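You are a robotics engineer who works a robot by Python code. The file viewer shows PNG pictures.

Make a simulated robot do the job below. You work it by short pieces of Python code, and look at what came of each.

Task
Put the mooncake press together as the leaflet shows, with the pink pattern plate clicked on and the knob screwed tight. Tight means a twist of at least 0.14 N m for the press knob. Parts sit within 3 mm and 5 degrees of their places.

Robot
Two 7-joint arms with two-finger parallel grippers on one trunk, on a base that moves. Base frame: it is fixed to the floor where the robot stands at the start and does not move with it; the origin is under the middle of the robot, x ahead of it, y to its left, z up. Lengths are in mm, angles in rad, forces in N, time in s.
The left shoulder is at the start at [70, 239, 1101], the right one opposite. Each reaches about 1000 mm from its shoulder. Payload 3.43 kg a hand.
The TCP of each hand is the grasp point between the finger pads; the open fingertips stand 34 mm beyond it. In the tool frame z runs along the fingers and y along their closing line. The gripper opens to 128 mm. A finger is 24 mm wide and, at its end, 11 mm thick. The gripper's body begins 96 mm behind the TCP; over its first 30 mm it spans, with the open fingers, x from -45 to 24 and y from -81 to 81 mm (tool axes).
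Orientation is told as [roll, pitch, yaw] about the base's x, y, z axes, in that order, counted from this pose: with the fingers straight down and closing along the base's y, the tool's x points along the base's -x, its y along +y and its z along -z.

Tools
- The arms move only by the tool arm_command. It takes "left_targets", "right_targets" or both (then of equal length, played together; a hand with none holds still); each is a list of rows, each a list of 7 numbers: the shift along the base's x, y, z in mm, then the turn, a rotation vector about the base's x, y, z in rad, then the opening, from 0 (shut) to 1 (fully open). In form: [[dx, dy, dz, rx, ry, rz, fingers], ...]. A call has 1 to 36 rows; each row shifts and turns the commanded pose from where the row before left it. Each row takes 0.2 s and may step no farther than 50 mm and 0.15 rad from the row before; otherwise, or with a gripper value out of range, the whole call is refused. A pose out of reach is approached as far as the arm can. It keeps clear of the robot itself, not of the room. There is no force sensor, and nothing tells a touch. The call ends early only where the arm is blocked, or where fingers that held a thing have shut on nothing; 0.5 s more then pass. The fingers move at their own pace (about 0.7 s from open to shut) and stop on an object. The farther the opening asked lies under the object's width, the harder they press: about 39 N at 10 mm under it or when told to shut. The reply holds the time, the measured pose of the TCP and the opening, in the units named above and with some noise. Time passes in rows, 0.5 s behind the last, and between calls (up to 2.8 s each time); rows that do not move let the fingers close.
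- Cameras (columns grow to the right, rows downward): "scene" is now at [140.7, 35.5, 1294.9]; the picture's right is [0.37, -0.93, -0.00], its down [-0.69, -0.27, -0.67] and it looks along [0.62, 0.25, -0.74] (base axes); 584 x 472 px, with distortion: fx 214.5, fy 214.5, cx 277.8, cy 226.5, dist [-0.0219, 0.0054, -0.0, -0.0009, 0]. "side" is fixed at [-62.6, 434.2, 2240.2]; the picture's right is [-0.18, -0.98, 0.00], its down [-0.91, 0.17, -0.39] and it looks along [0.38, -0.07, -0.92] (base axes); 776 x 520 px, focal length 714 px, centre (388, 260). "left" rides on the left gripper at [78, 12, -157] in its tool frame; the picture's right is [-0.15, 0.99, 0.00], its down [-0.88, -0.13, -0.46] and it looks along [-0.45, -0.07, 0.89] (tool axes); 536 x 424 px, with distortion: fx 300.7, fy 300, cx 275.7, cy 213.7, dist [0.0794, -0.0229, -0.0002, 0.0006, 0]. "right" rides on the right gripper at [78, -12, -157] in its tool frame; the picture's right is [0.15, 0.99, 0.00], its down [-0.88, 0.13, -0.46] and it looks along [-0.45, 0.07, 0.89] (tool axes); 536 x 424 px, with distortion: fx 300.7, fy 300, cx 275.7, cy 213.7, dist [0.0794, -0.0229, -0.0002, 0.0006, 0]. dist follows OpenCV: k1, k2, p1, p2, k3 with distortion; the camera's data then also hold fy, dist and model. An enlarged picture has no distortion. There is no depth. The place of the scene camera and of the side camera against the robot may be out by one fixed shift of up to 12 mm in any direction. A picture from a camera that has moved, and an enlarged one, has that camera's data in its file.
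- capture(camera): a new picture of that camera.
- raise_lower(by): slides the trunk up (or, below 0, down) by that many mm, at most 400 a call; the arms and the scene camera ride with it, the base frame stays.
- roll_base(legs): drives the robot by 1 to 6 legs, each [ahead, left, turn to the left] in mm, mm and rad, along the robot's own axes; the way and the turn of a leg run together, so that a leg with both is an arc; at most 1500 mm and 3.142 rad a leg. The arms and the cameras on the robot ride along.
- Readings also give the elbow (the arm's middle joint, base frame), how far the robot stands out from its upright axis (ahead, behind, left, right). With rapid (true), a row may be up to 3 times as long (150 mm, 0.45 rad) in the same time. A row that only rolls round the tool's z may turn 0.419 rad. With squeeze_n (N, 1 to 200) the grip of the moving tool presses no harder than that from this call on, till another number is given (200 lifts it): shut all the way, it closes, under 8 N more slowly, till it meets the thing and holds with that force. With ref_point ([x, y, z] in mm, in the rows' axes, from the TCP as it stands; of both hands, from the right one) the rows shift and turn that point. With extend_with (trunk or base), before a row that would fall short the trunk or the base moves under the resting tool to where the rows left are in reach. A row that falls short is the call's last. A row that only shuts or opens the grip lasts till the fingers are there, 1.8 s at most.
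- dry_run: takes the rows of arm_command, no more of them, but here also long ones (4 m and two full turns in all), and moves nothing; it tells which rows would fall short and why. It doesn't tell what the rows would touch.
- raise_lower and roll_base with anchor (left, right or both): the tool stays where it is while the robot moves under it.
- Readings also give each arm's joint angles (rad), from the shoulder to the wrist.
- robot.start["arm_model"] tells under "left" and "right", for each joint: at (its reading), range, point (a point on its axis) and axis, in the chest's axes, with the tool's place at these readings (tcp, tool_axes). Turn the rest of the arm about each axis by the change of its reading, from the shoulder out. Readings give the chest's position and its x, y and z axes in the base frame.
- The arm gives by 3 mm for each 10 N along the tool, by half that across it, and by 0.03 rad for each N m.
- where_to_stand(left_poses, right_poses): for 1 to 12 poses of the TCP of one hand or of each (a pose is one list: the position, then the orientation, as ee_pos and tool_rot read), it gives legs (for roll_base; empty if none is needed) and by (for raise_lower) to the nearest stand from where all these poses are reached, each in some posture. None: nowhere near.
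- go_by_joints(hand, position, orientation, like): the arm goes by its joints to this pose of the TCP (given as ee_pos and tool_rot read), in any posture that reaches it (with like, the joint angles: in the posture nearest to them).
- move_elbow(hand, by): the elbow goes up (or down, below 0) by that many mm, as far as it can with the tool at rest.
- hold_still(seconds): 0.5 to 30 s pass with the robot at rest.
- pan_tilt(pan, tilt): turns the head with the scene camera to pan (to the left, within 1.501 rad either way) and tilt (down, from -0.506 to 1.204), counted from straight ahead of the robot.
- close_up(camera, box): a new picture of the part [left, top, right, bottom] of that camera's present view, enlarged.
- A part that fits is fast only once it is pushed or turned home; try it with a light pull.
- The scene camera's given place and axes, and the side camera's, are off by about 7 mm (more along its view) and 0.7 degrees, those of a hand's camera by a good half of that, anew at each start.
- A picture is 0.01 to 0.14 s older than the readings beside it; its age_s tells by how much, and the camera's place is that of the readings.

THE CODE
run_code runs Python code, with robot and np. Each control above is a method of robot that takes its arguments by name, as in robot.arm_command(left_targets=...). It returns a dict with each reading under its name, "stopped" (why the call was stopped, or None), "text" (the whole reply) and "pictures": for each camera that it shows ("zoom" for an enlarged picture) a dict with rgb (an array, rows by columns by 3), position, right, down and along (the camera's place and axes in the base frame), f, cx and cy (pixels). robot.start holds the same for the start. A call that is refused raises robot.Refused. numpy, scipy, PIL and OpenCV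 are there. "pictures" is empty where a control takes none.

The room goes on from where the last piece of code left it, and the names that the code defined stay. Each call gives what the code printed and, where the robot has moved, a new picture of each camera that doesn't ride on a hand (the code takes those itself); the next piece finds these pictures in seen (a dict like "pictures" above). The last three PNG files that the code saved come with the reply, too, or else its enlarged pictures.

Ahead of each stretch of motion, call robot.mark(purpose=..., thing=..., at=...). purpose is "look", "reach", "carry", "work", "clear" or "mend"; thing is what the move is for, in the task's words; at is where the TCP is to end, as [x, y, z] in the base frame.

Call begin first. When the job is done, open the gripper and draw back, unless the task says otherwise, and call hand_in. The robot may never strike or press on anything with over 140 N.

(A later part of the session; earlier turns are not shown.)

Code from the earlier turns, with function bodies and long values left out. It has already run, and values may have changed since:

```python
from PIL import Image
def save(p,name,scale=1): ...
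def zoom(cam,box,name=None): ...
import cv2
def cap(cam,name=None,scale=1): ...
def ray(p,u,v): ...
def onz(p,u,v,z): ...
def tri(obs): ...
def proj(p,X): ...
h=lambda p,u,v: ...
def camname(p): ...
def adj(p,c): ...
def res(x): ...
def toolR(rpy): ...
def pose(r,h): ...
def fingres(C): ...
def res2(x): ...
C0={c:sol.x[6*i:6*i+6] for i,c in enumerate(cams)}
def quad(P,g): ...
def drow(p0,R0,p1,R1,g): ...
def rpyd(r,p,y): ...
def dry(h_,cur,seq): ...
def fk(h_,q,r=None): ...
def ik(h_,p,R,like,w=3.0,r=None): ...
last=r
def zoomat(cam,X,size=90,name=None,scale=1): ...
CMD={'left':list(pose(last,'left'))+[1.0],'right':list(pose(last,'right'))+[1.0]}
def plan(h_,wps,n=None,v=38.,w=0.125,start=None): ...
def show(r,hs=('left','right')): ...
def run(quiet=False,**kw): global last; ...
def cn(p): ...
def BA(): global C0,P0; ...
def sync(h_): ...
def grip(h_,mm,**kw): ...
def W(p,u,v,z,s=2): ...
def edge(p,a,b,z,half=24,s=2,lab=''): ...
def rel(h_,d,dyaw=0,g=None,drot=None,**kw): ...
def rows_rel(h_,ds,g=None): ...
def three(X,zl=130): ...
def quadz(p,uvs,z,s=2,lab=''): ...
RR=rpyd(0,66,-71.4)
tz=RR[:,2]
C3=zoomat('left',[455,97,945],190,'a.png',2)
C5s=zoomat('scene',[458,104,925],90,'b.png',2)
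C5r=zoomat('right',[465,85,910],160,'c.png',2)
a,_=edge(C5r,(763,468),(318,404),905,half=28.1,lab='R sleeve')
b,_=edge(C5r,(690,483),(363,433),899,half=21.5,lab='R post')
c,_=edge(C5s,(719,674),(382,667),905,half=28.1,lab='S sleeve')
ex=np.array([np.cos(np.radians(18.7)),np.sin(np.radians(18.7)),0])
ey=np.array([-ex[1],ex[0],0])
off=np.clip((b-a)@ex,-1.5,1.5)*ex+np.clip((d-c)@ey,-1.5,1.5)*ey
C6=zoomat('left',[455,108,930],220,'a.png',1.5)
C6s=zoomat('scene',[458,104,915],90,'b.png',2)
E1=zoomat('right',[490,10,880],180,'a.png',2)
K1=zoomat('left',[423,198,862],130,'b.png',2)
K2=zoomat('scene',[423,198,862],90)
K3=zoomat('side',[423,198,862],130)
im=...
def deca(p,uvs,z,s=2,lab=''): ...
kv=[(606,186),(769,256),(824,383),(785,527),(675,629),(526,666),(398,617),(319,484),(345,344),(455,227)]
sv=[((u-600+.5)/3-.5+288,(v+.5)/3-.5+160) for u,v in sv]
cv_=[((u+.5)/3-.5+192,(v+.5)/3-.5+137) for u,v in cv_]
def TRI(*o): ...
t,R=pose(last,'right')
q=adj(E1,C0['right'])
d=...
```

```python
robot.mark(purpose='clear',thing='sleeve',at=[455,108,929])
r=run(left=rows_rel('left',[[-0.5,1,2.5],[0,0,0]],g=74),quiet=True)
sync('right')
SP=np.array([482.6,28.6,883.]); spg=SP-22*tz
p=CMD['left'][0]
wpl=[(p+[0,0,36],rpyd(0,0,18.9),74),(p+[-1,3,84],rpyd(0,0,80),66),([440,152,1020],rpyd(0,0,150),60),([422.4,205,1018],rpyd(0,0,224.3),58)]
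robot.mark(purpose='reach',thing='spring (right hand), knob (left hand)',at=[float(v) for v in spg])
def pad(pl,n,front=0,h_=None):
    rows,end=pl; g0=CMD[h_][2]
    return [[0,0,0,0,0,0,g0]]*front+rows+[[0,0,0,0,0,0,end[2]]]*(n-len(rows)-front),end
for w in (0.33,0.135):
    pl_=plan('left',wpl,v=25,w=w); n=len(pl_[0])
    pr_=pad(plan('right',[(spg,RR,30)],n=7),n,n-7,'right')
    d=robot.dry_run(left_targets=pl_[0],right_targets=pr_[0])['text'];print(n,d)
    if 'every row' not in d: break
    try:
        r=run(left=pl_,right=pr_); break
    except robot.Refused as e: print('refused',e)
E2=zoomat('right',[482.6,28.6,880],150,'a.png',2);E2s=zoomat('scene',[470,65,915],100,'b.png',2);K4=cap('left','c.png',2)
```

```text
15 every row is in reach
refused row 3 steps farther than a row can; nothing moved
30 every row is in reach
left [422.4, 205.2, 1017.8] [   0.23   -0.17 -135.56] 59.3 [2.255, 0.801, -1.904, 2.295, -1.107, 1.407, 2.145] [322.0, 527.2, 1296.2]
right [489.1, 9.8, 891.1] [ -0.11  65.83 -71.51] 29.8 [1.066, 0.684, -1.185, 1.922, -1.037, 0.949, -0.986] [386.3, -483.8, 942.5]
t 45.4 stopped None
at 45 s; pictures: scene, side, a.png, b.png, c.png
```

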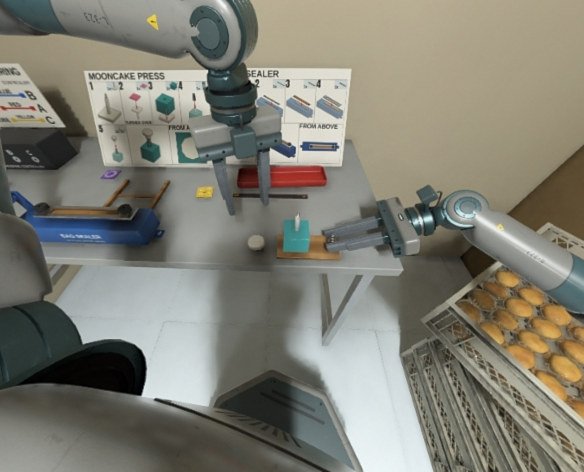

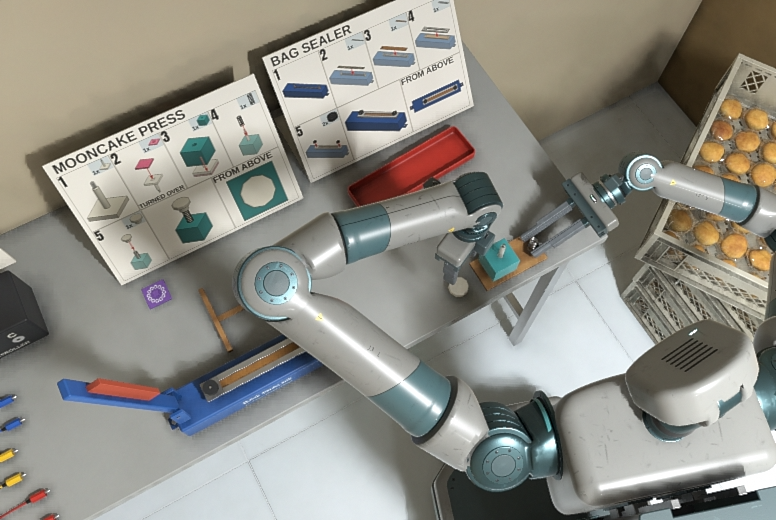

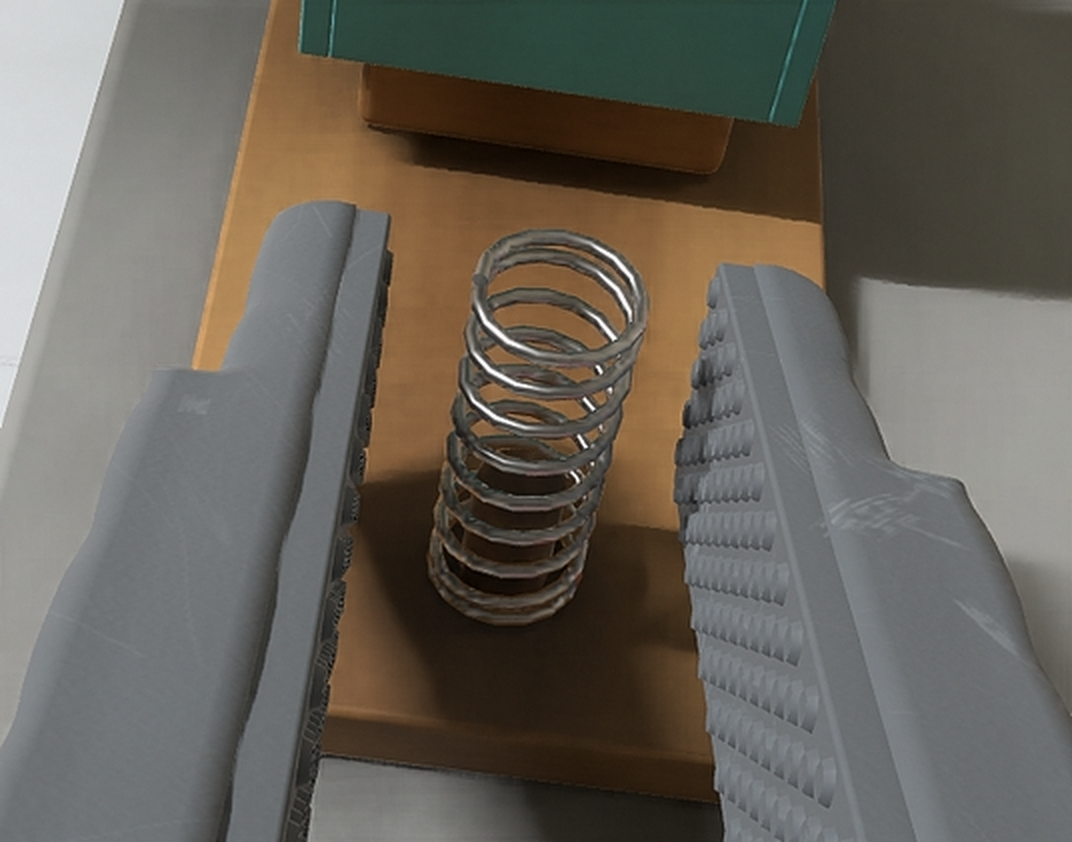

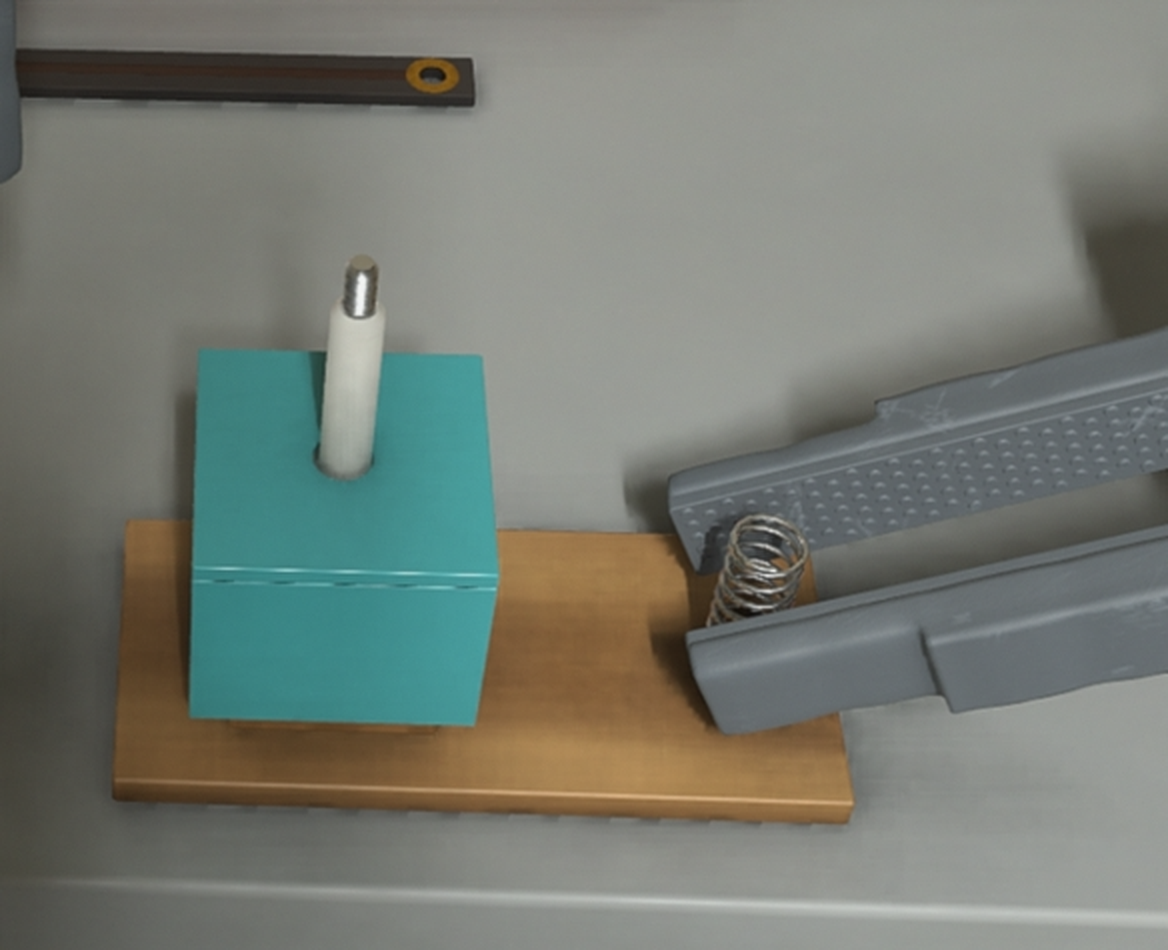

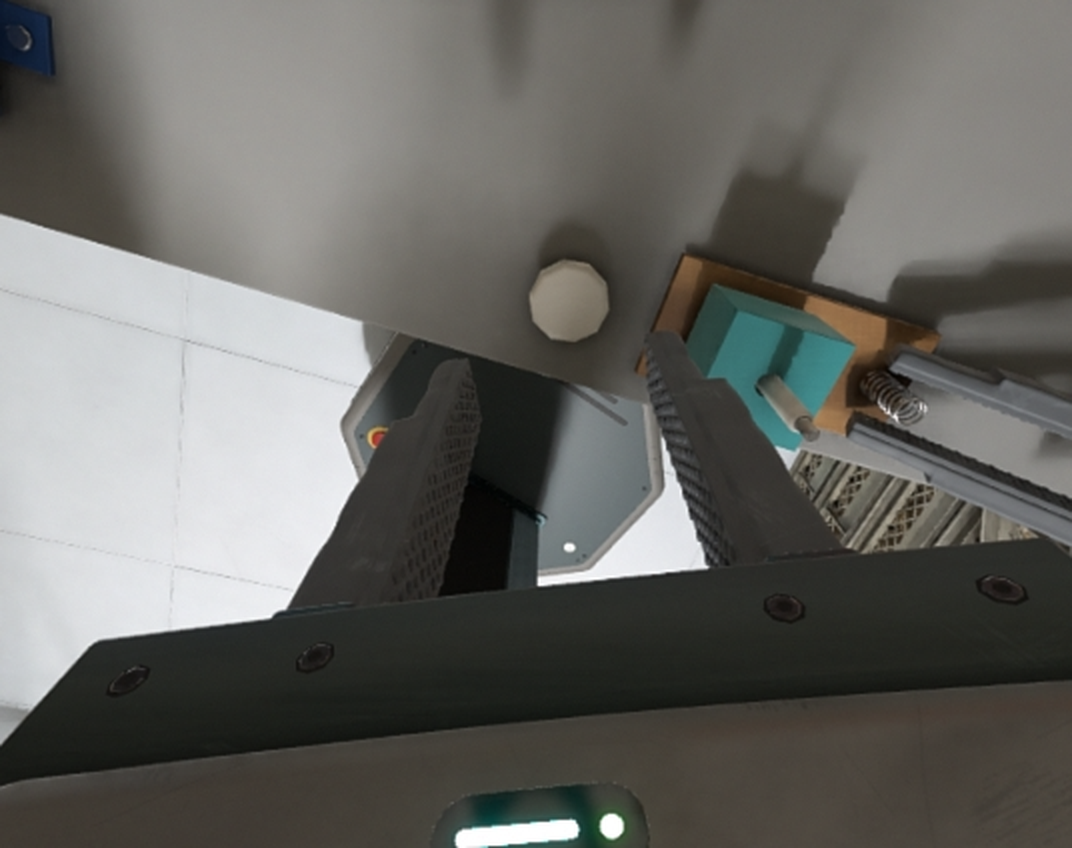

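```python
r=grip('right',0,squeeze_n=14)
E3=zoomat('right',[482.6,28.6,880],150)
tR0=np.array(r['right_ee_pos'])
if 11<r['right_width']<18:
    p,R,g=CMD['right']; D=np.array([453.4-482.6,109.2-28.6,0])
    robot.mark(purpose='carry',thing='spring onto the plunger stem',at=[float(v) for v in p+D+[0,0,62]])
    pr_=plan('right',[(p+[0,0,35],R,0),(p+0.25*D+[0,0,105],R,0),(p+0.75*D+[0,0,129],R,0),(p+D+[0,0,123],R,0)],v=24)
    d=robot.dry_run(right_targets=pr_[0])['text'];print(d)
    if 'every row' in d:
        r=run(right=pr_)
        E4=zoomat('right',[453.4,109.2,980],150,'a.png',2);E4s=zoomat('scene',[453.4,109.2,970],90,'b.png',2);E4l=zoomat('left',[453.4,109.2,975],120,'c.png',2)
```

```text
right [488.9, 9.7, 891.6] [ -0.11  65.83 -71.51] 15.3 [1.066, 0.684, -1.183, 1.922, -1.037, 0.949, -0.986] [386.3, -483.8, 942.5]
t 47.2 stopped None
every row is in reach
right [458.8, 90.7, 1014.5] [  0.52  66.18 -70.82] 15.3 [1.309, 0.536, -1.201, 2.014, -1.101, 0.853, -0.616] [442.5, -428.5, 1013.0]
t 49.7 stopped None
at 50 s; pictures: scene, side, a.png, b.png, c.png
```

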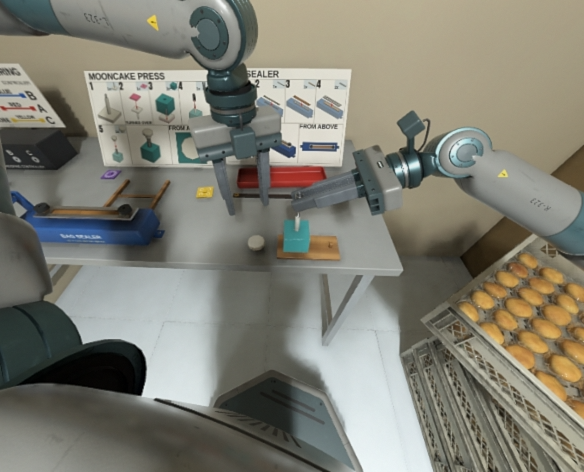

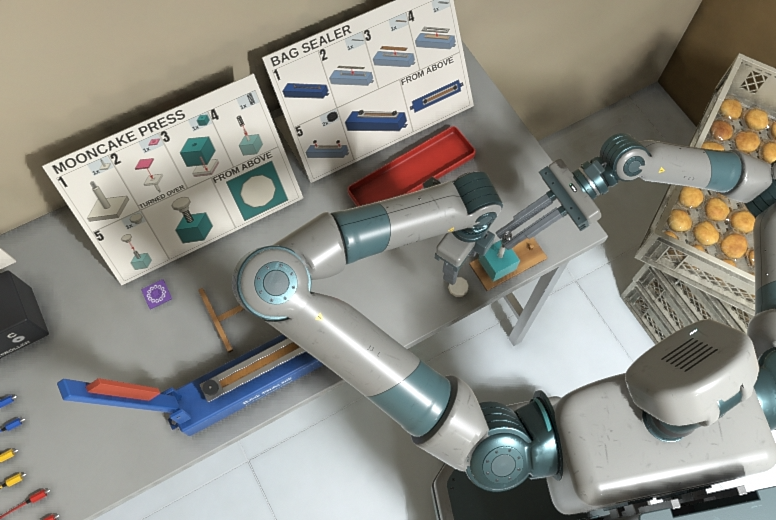

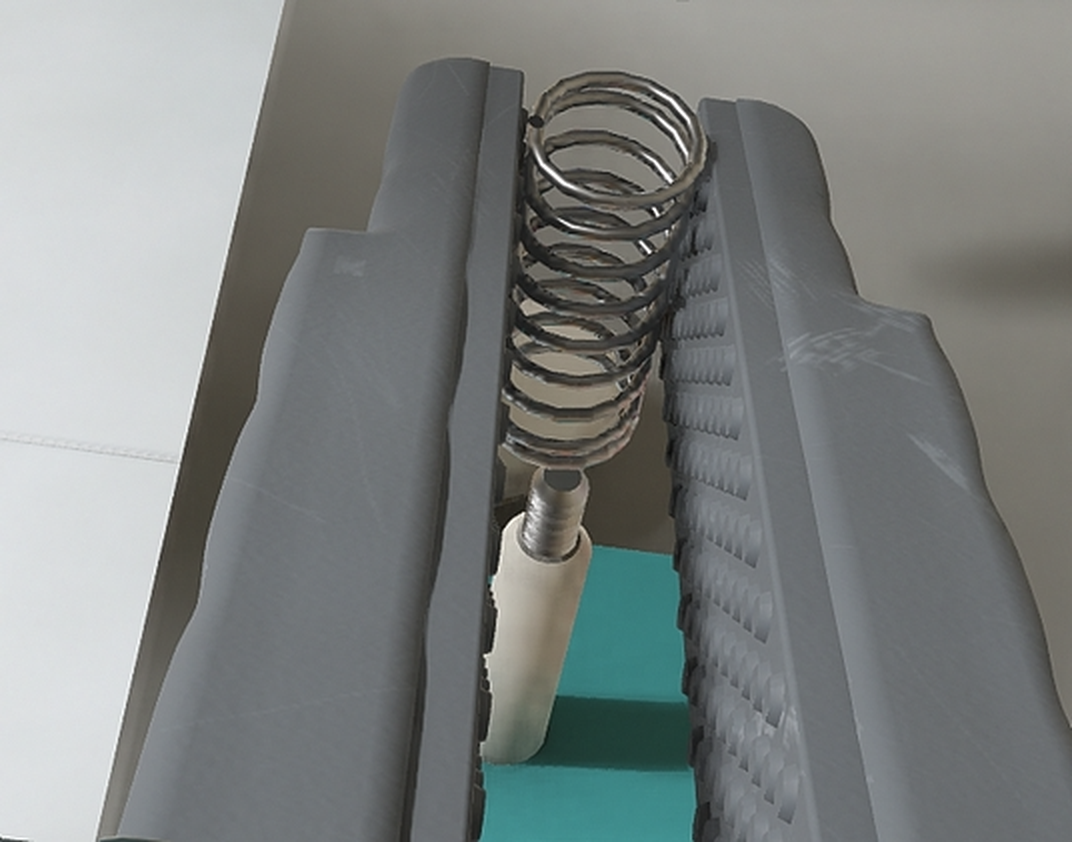

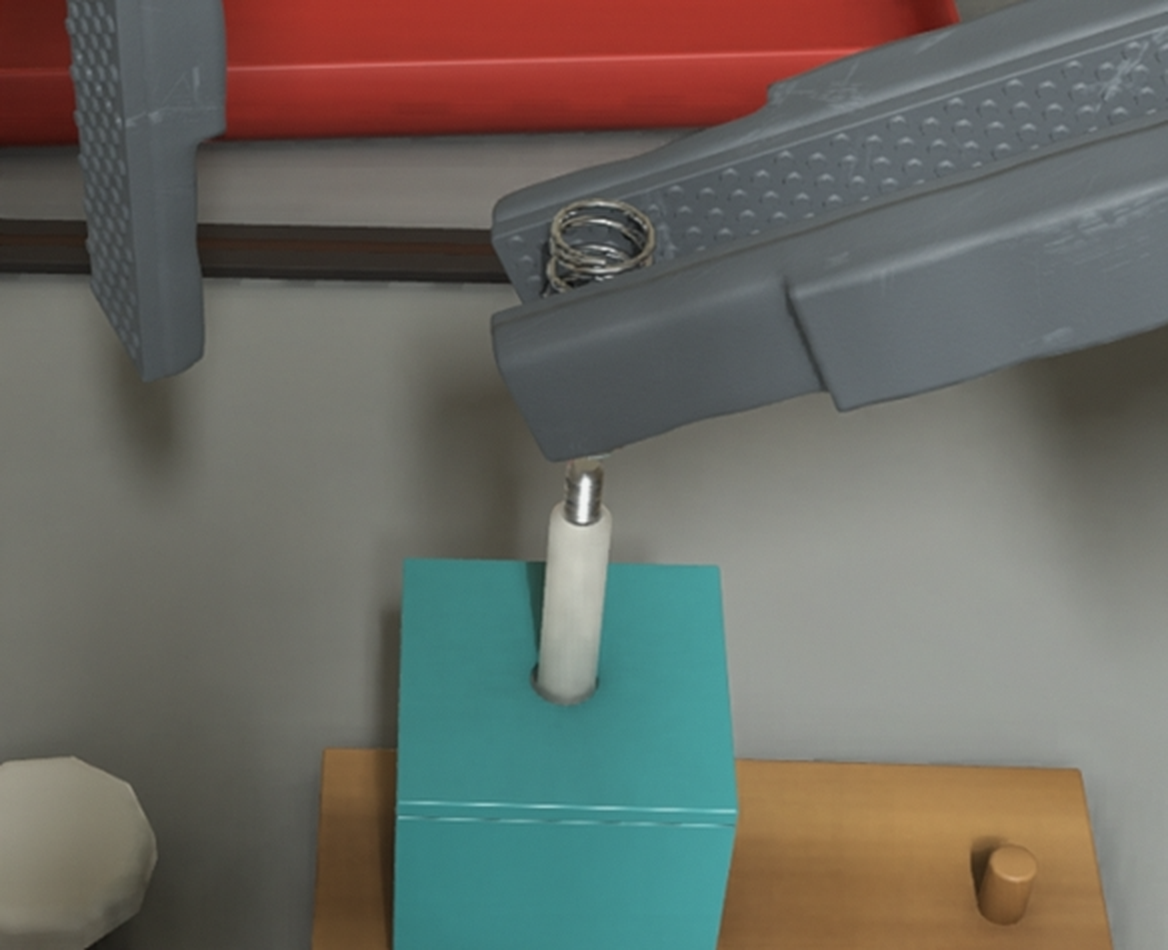

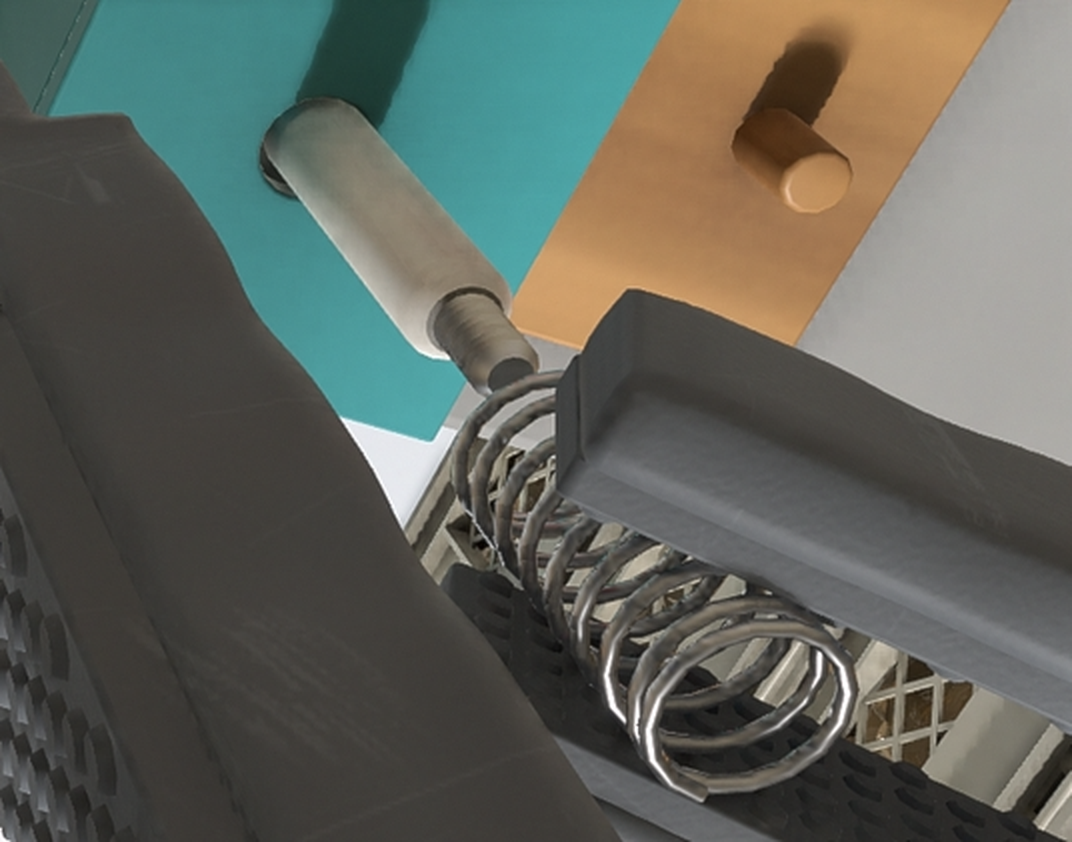

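```python
tip=TRI((E4,563,478,2),(E4s,586,463,2),(E4l,511,376,2)); sh=TRI((E4,550,540,2),(E4s,582,511,2),(E4l,467,322,2)); top=TRI((E4,620,140,2),(E4s,602,238,2),(E4l,749,706,2))
print(tip,sh,top,sep='\n')
def overlay(p,circles,name,s=2):
    im=cv2.resize(np.asarray(p['rgb']).astype(np.uint8),None,fx=s,fy=s,interpolation=cv2.INTER_CUBIC).copy(); q=adj(p,C0[cn(p)])
    for c,rad,sft in circles:
        a=np.linspace(0,2*np.pi,60); uv=(proj(q,np.array(c)+rad*np.stack([np.cos(a),np.sin(a),0*a],1))+.5)*s-.5+sft
        cv2.polylines(im,[np.round(uv*16).astype(np.int32)],True,(255,0,0),1,cv2.LINE_AA,4)
    Image.fromarray(im).save(name)
T_=tip[0]
for p,uv,nm in((E4,(563,478),'a.png'),(E4l,(511,376),'b.png'),(E4s,(586,463),'c.png')):
    sft=np.array(uv)-((proj(adj(p,C0[cn(p)]),T_)[0]+.5)*2-.5)
    overlay(p,[([T_[0],T_[1],top[0][2]],7.1,sft),([T_[0],T_[1],top[0][2]-39],7.1,sft)],nm)
```

```text
(array([455.504, 110.311, 970.187]), [1.3, 1.5, 1.6])
(array([455.512, 110.155, 959.391]), [1.4, 1.4, 1.7])
(array([ 453.87 ,  110.438, 1017.755]), [1.4, 1.5, 1.5])
at 50 s; pictures: a.png, b.png, c.png
```

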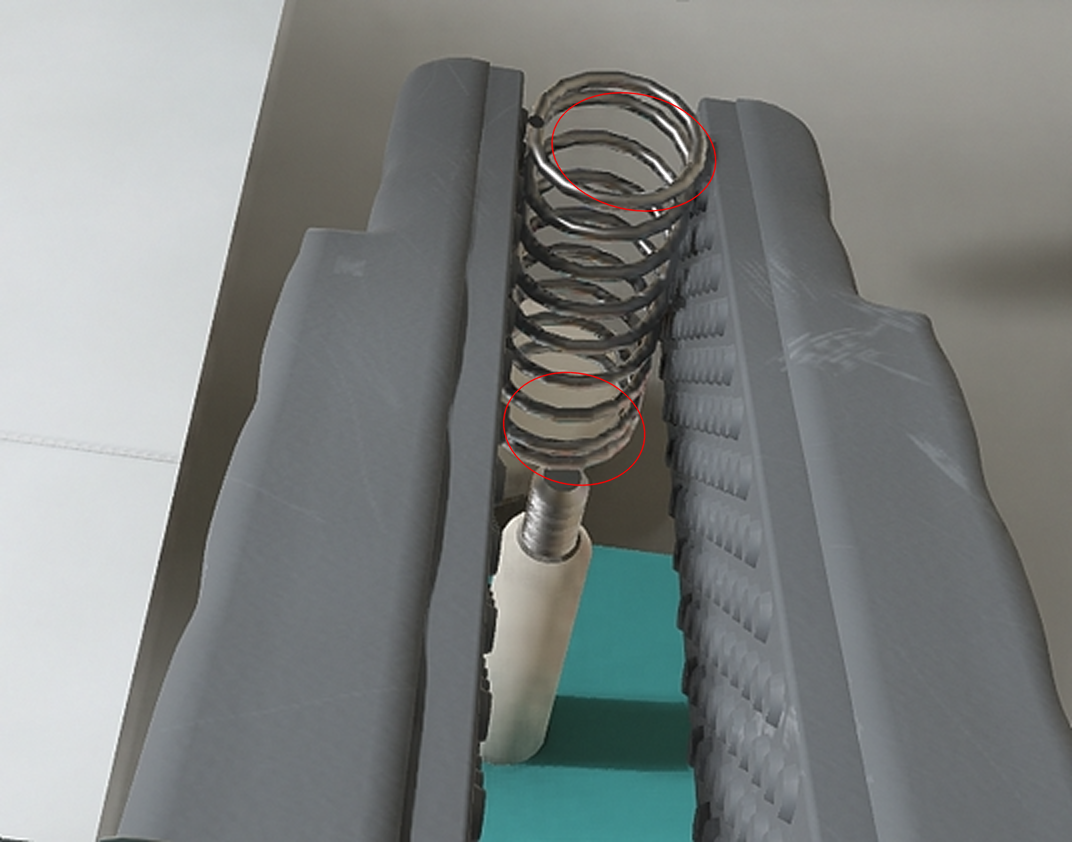

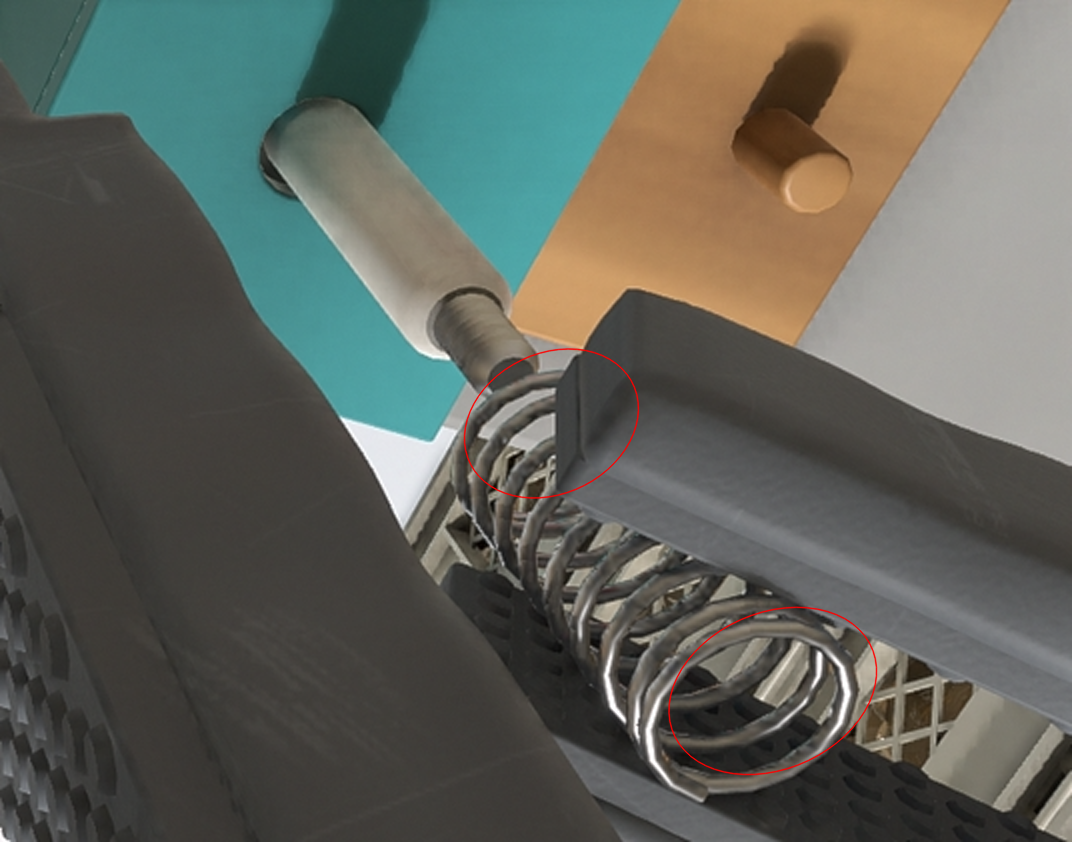

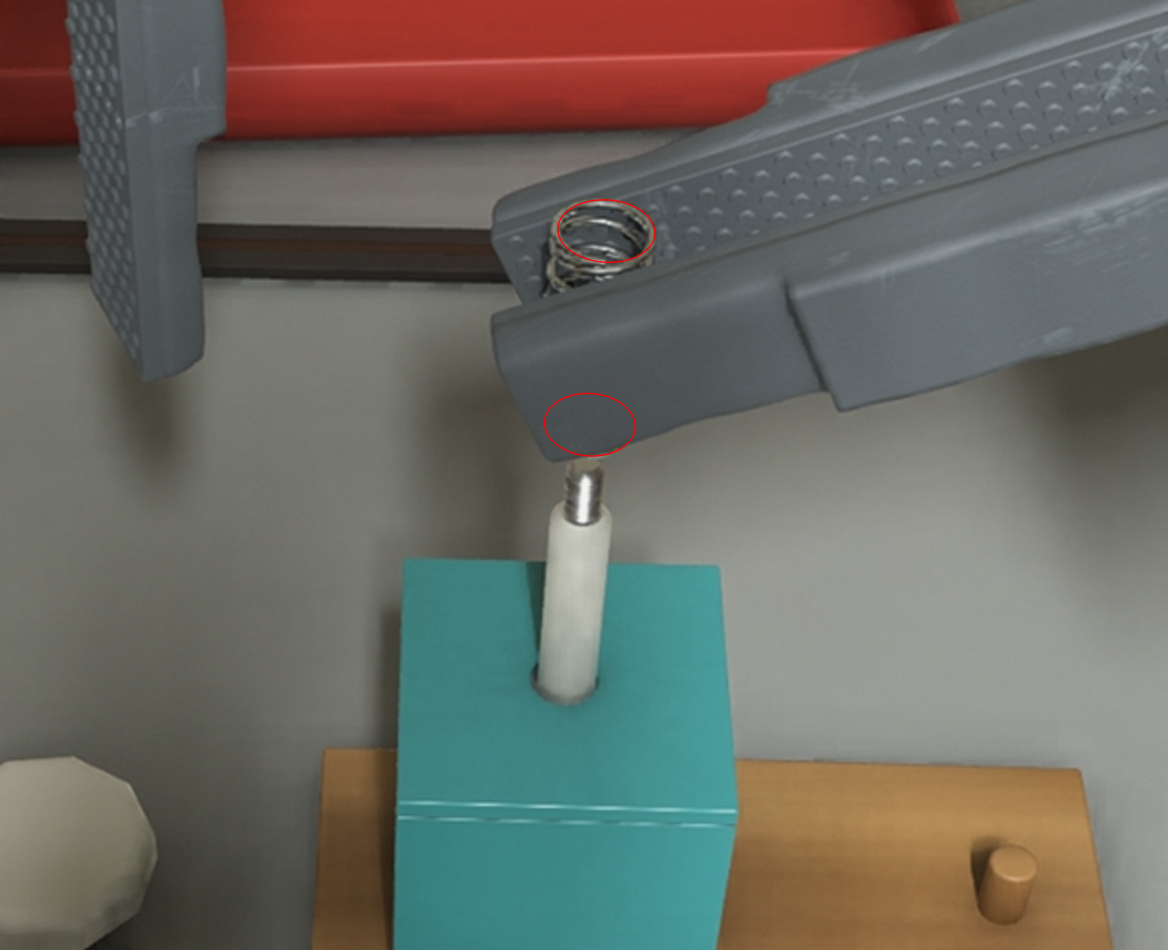

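```python
r=run(right=rows_rel('right',[[1.4,-0.2,-3],[0,0,-7],[0,0,-6]]))
E5=zoomat('right',[455,110,970],150,'a.png',2);E5s=zoomat('scene',[453.4,109.2,960],90,'b.png',1.5);E5l=zoomat('left',[455,110,968],120,'c.png',2)
```

```text
right [461.4, 91.3, 997.3] [  0.17  66.12 -70.99] 15.3 [1.297, 0.541, -1.227, 2.009, -1.101, 0.84, -0.648] [442.2, -431.5, 1008.5]
t 51.1 stopped None
at 51 s; pictures: scene, side, a.png, b.png, c.png
```

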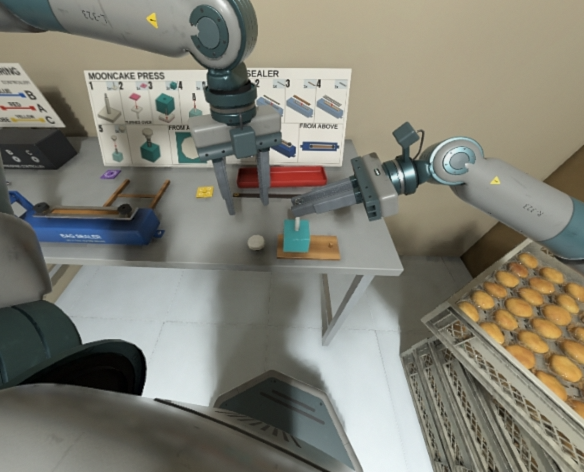

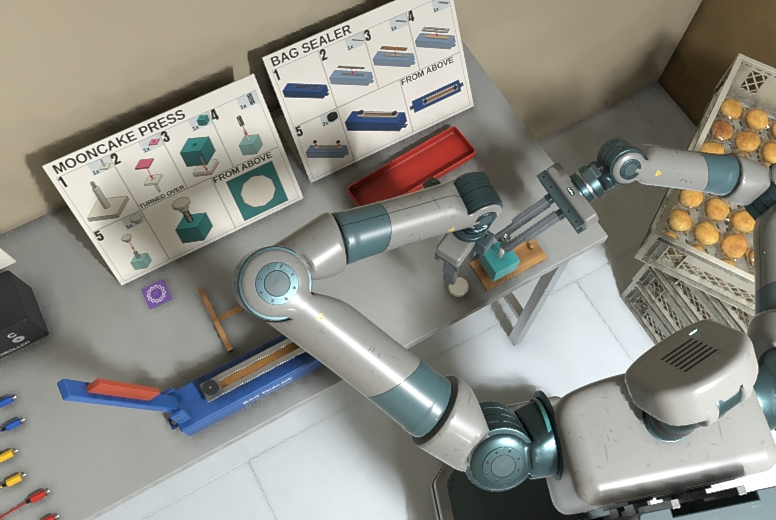

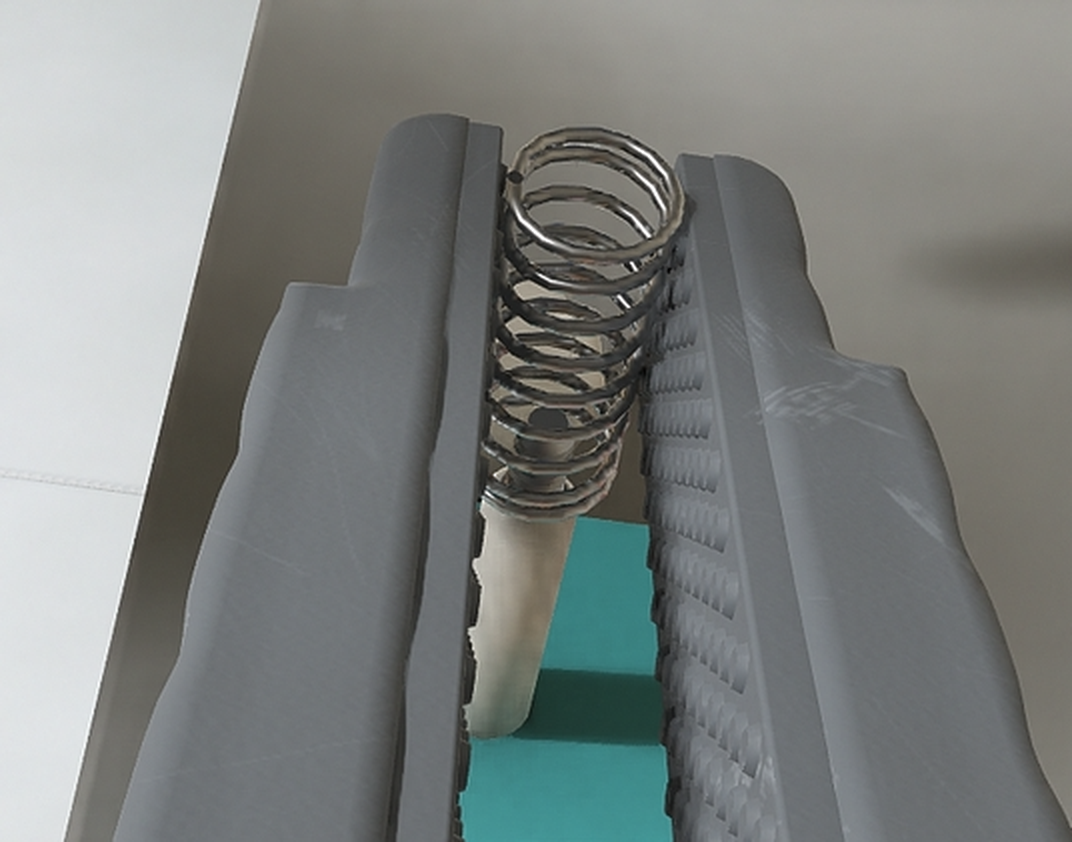

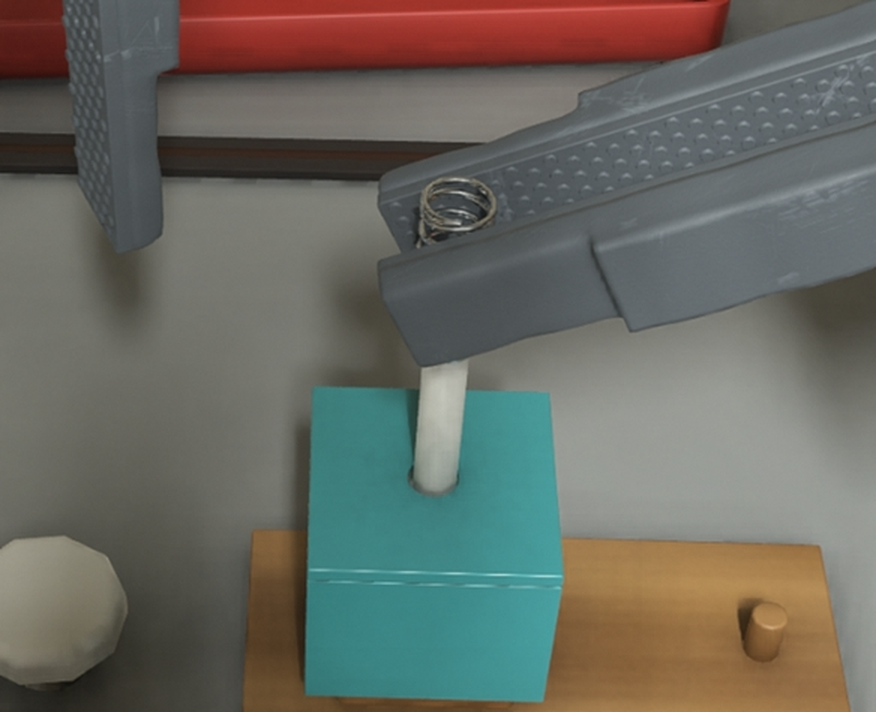

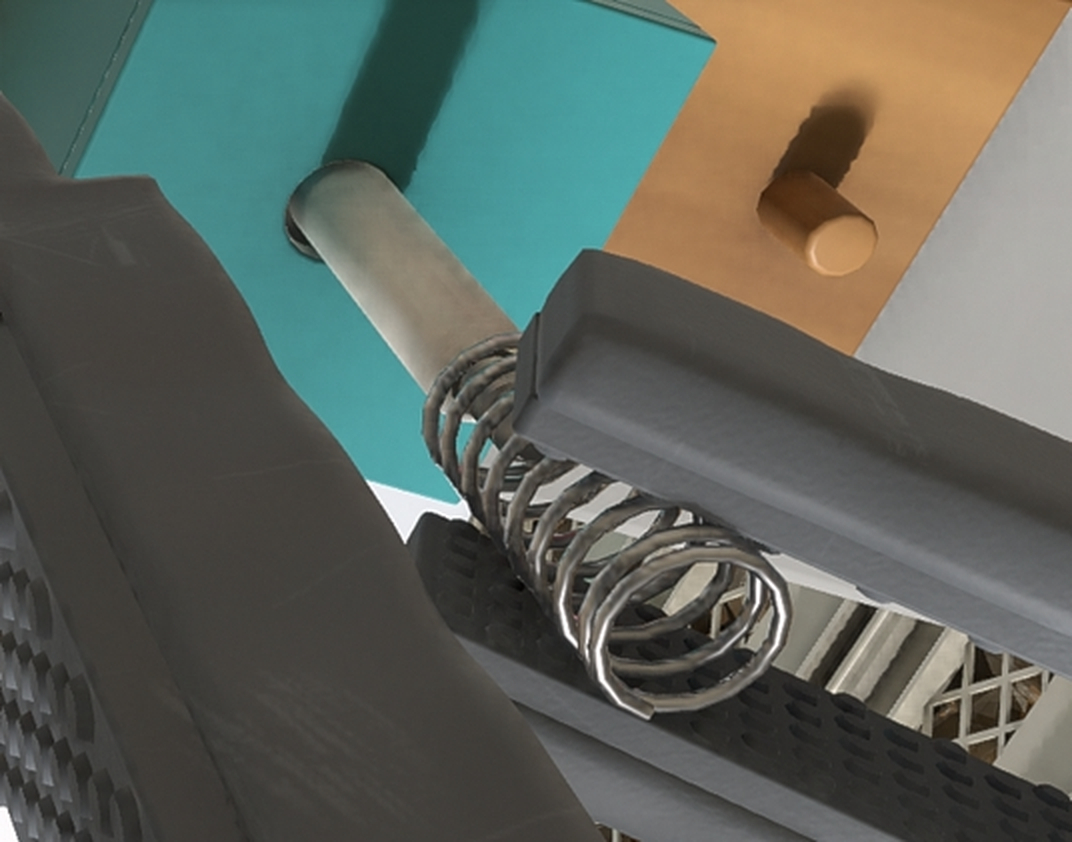

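```python
r=run(right=rows_rel('right',[[-0.9,-0.6,-1.5],[0,0,-4],[0,0,-9],[0,0,-12],[0,0,-11],[0,0,-5],[0,0,-2]]))
print(CMD['right'][0])
E6=zoomat('right',[455,110,940],170,'a.png',2);E6s=zoomat('scene',[453.4,109.2,930],90,'b.png',2);E6l=zoomat('left',[455,110,940],130,'c.png',2)
```

```text
right [460.9, 89.0, 954.1] [  0.29  66.12 -71.05] 15.3 [1.22, 0.548, -1.251, 2.005, -1.141, 0.822, -0.707] [432.2, -435.4, 979.7]
t 52.8 stopped None
[460.31   89.352 954.448]
at 53 s; pictures: scene, side, a.png, b.png, c.png
```

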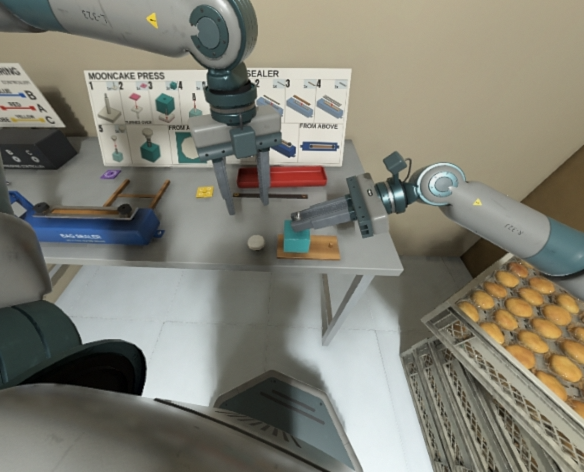

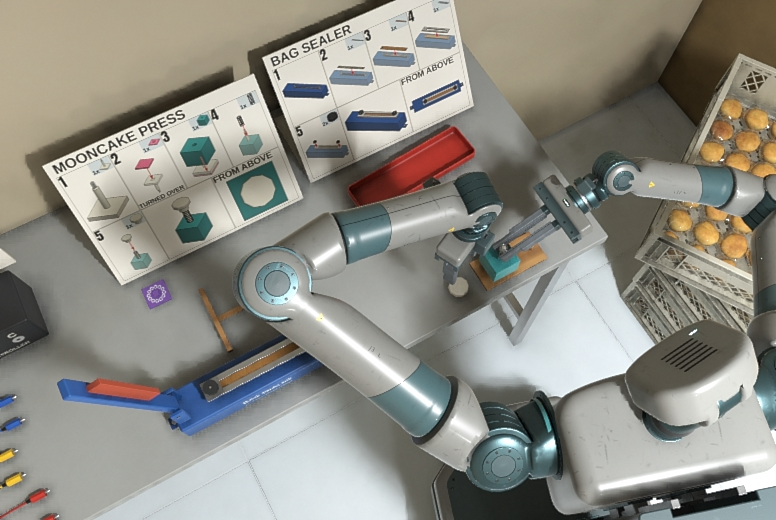

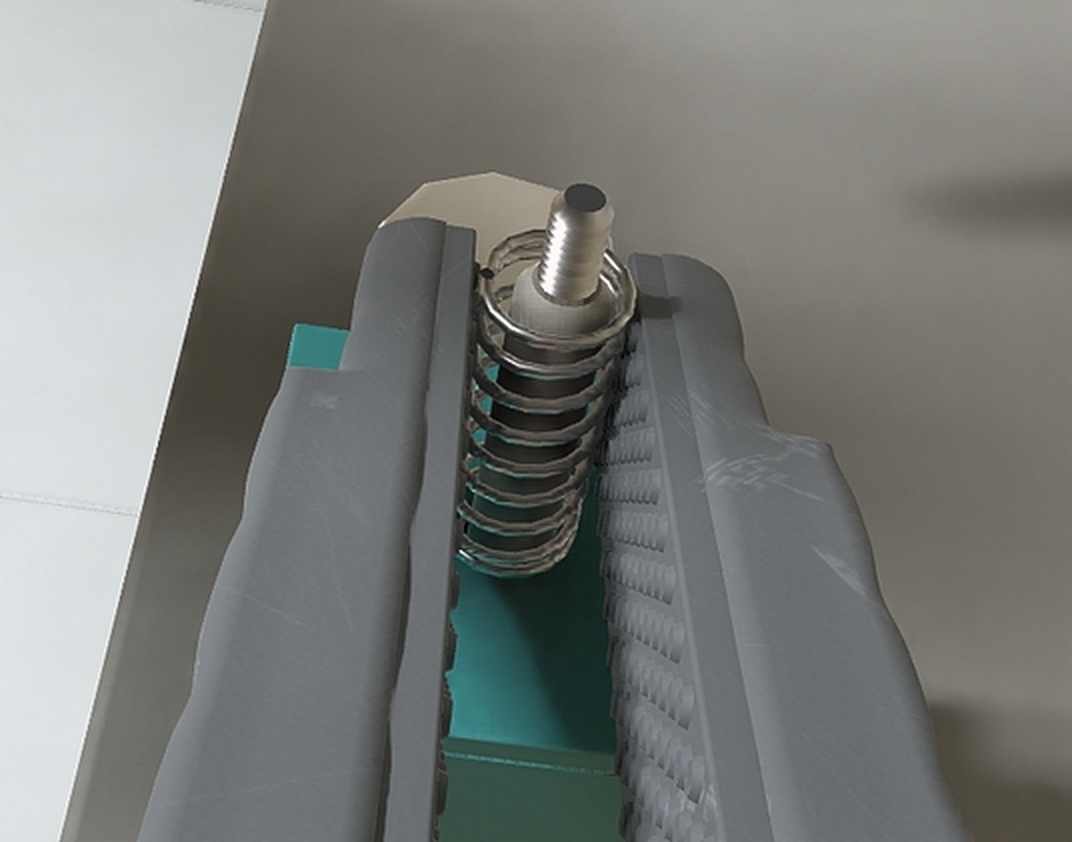

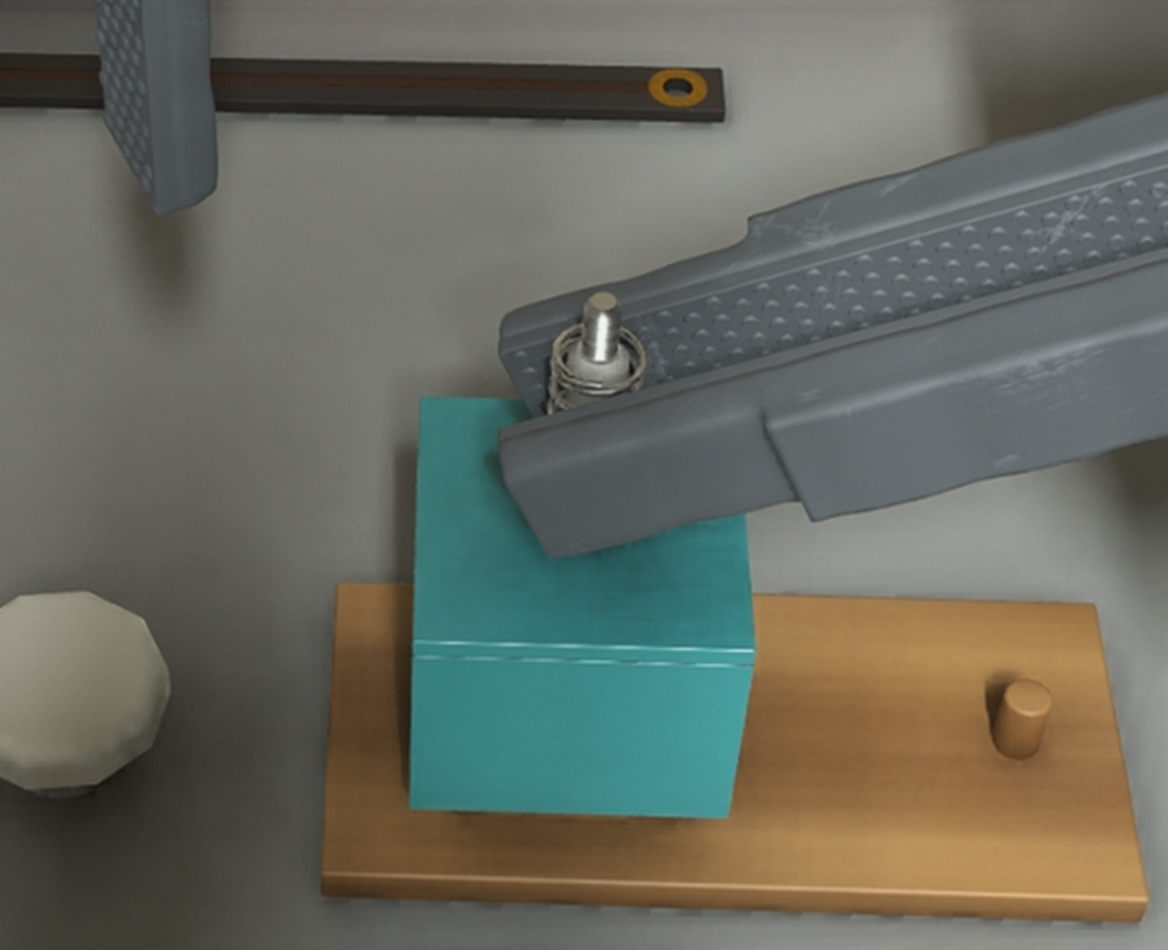

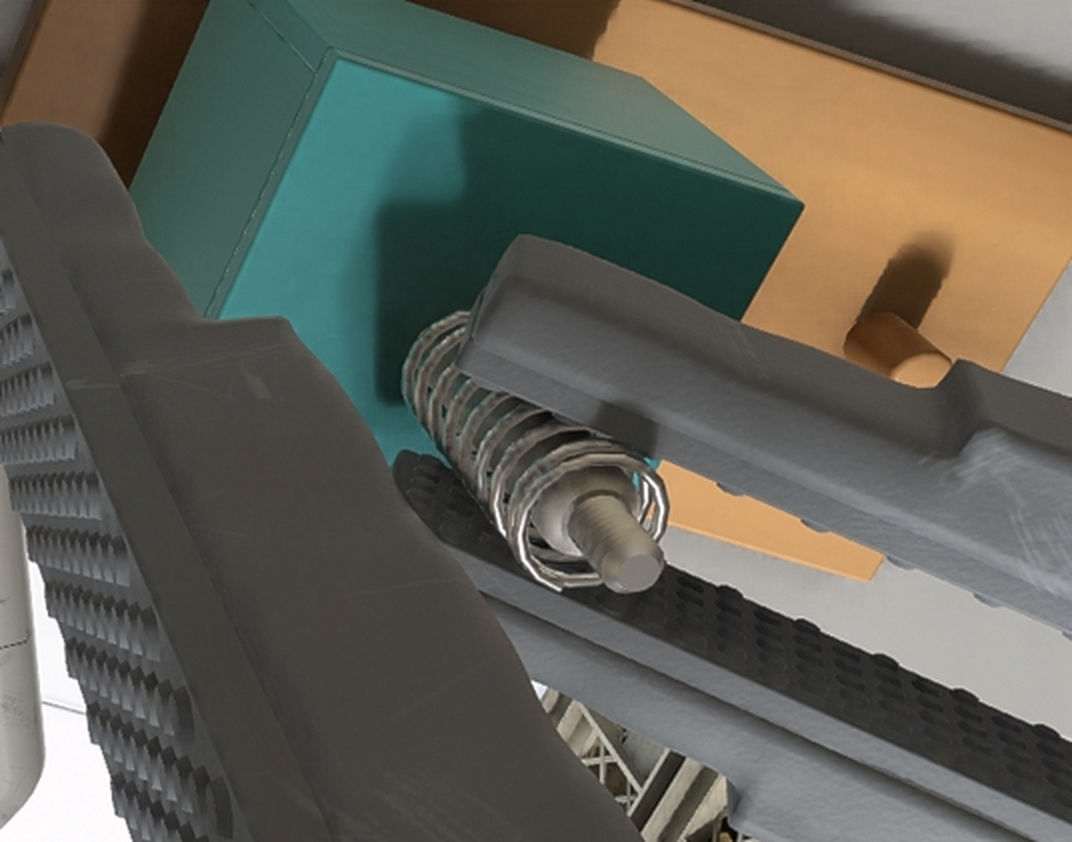

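```python
robot.mark(purpose='clear',thing='spring',at=[461,89,954])
r=grip('right',74)
K5=zoomat('left',[422.4,198,866],90,'a.png',2)
E7=zoomat('right',[455,110,925],190,'b.png',2);E7s=zoomat('scene',[453.4,109.2,930],90,'c.png',2)
```

```text
right [461.1, 89.1, 953.7] [  0.    66.12 -71.28] 73.7 [1.22, 0.548, -1.251, 2.004, -1.14, 0.824, -0.707] [432.2, -435.4, 979.7]
t 53.6 stopped None
at 54 s; pictures: scene, side, a.png, b.png, c.png
```

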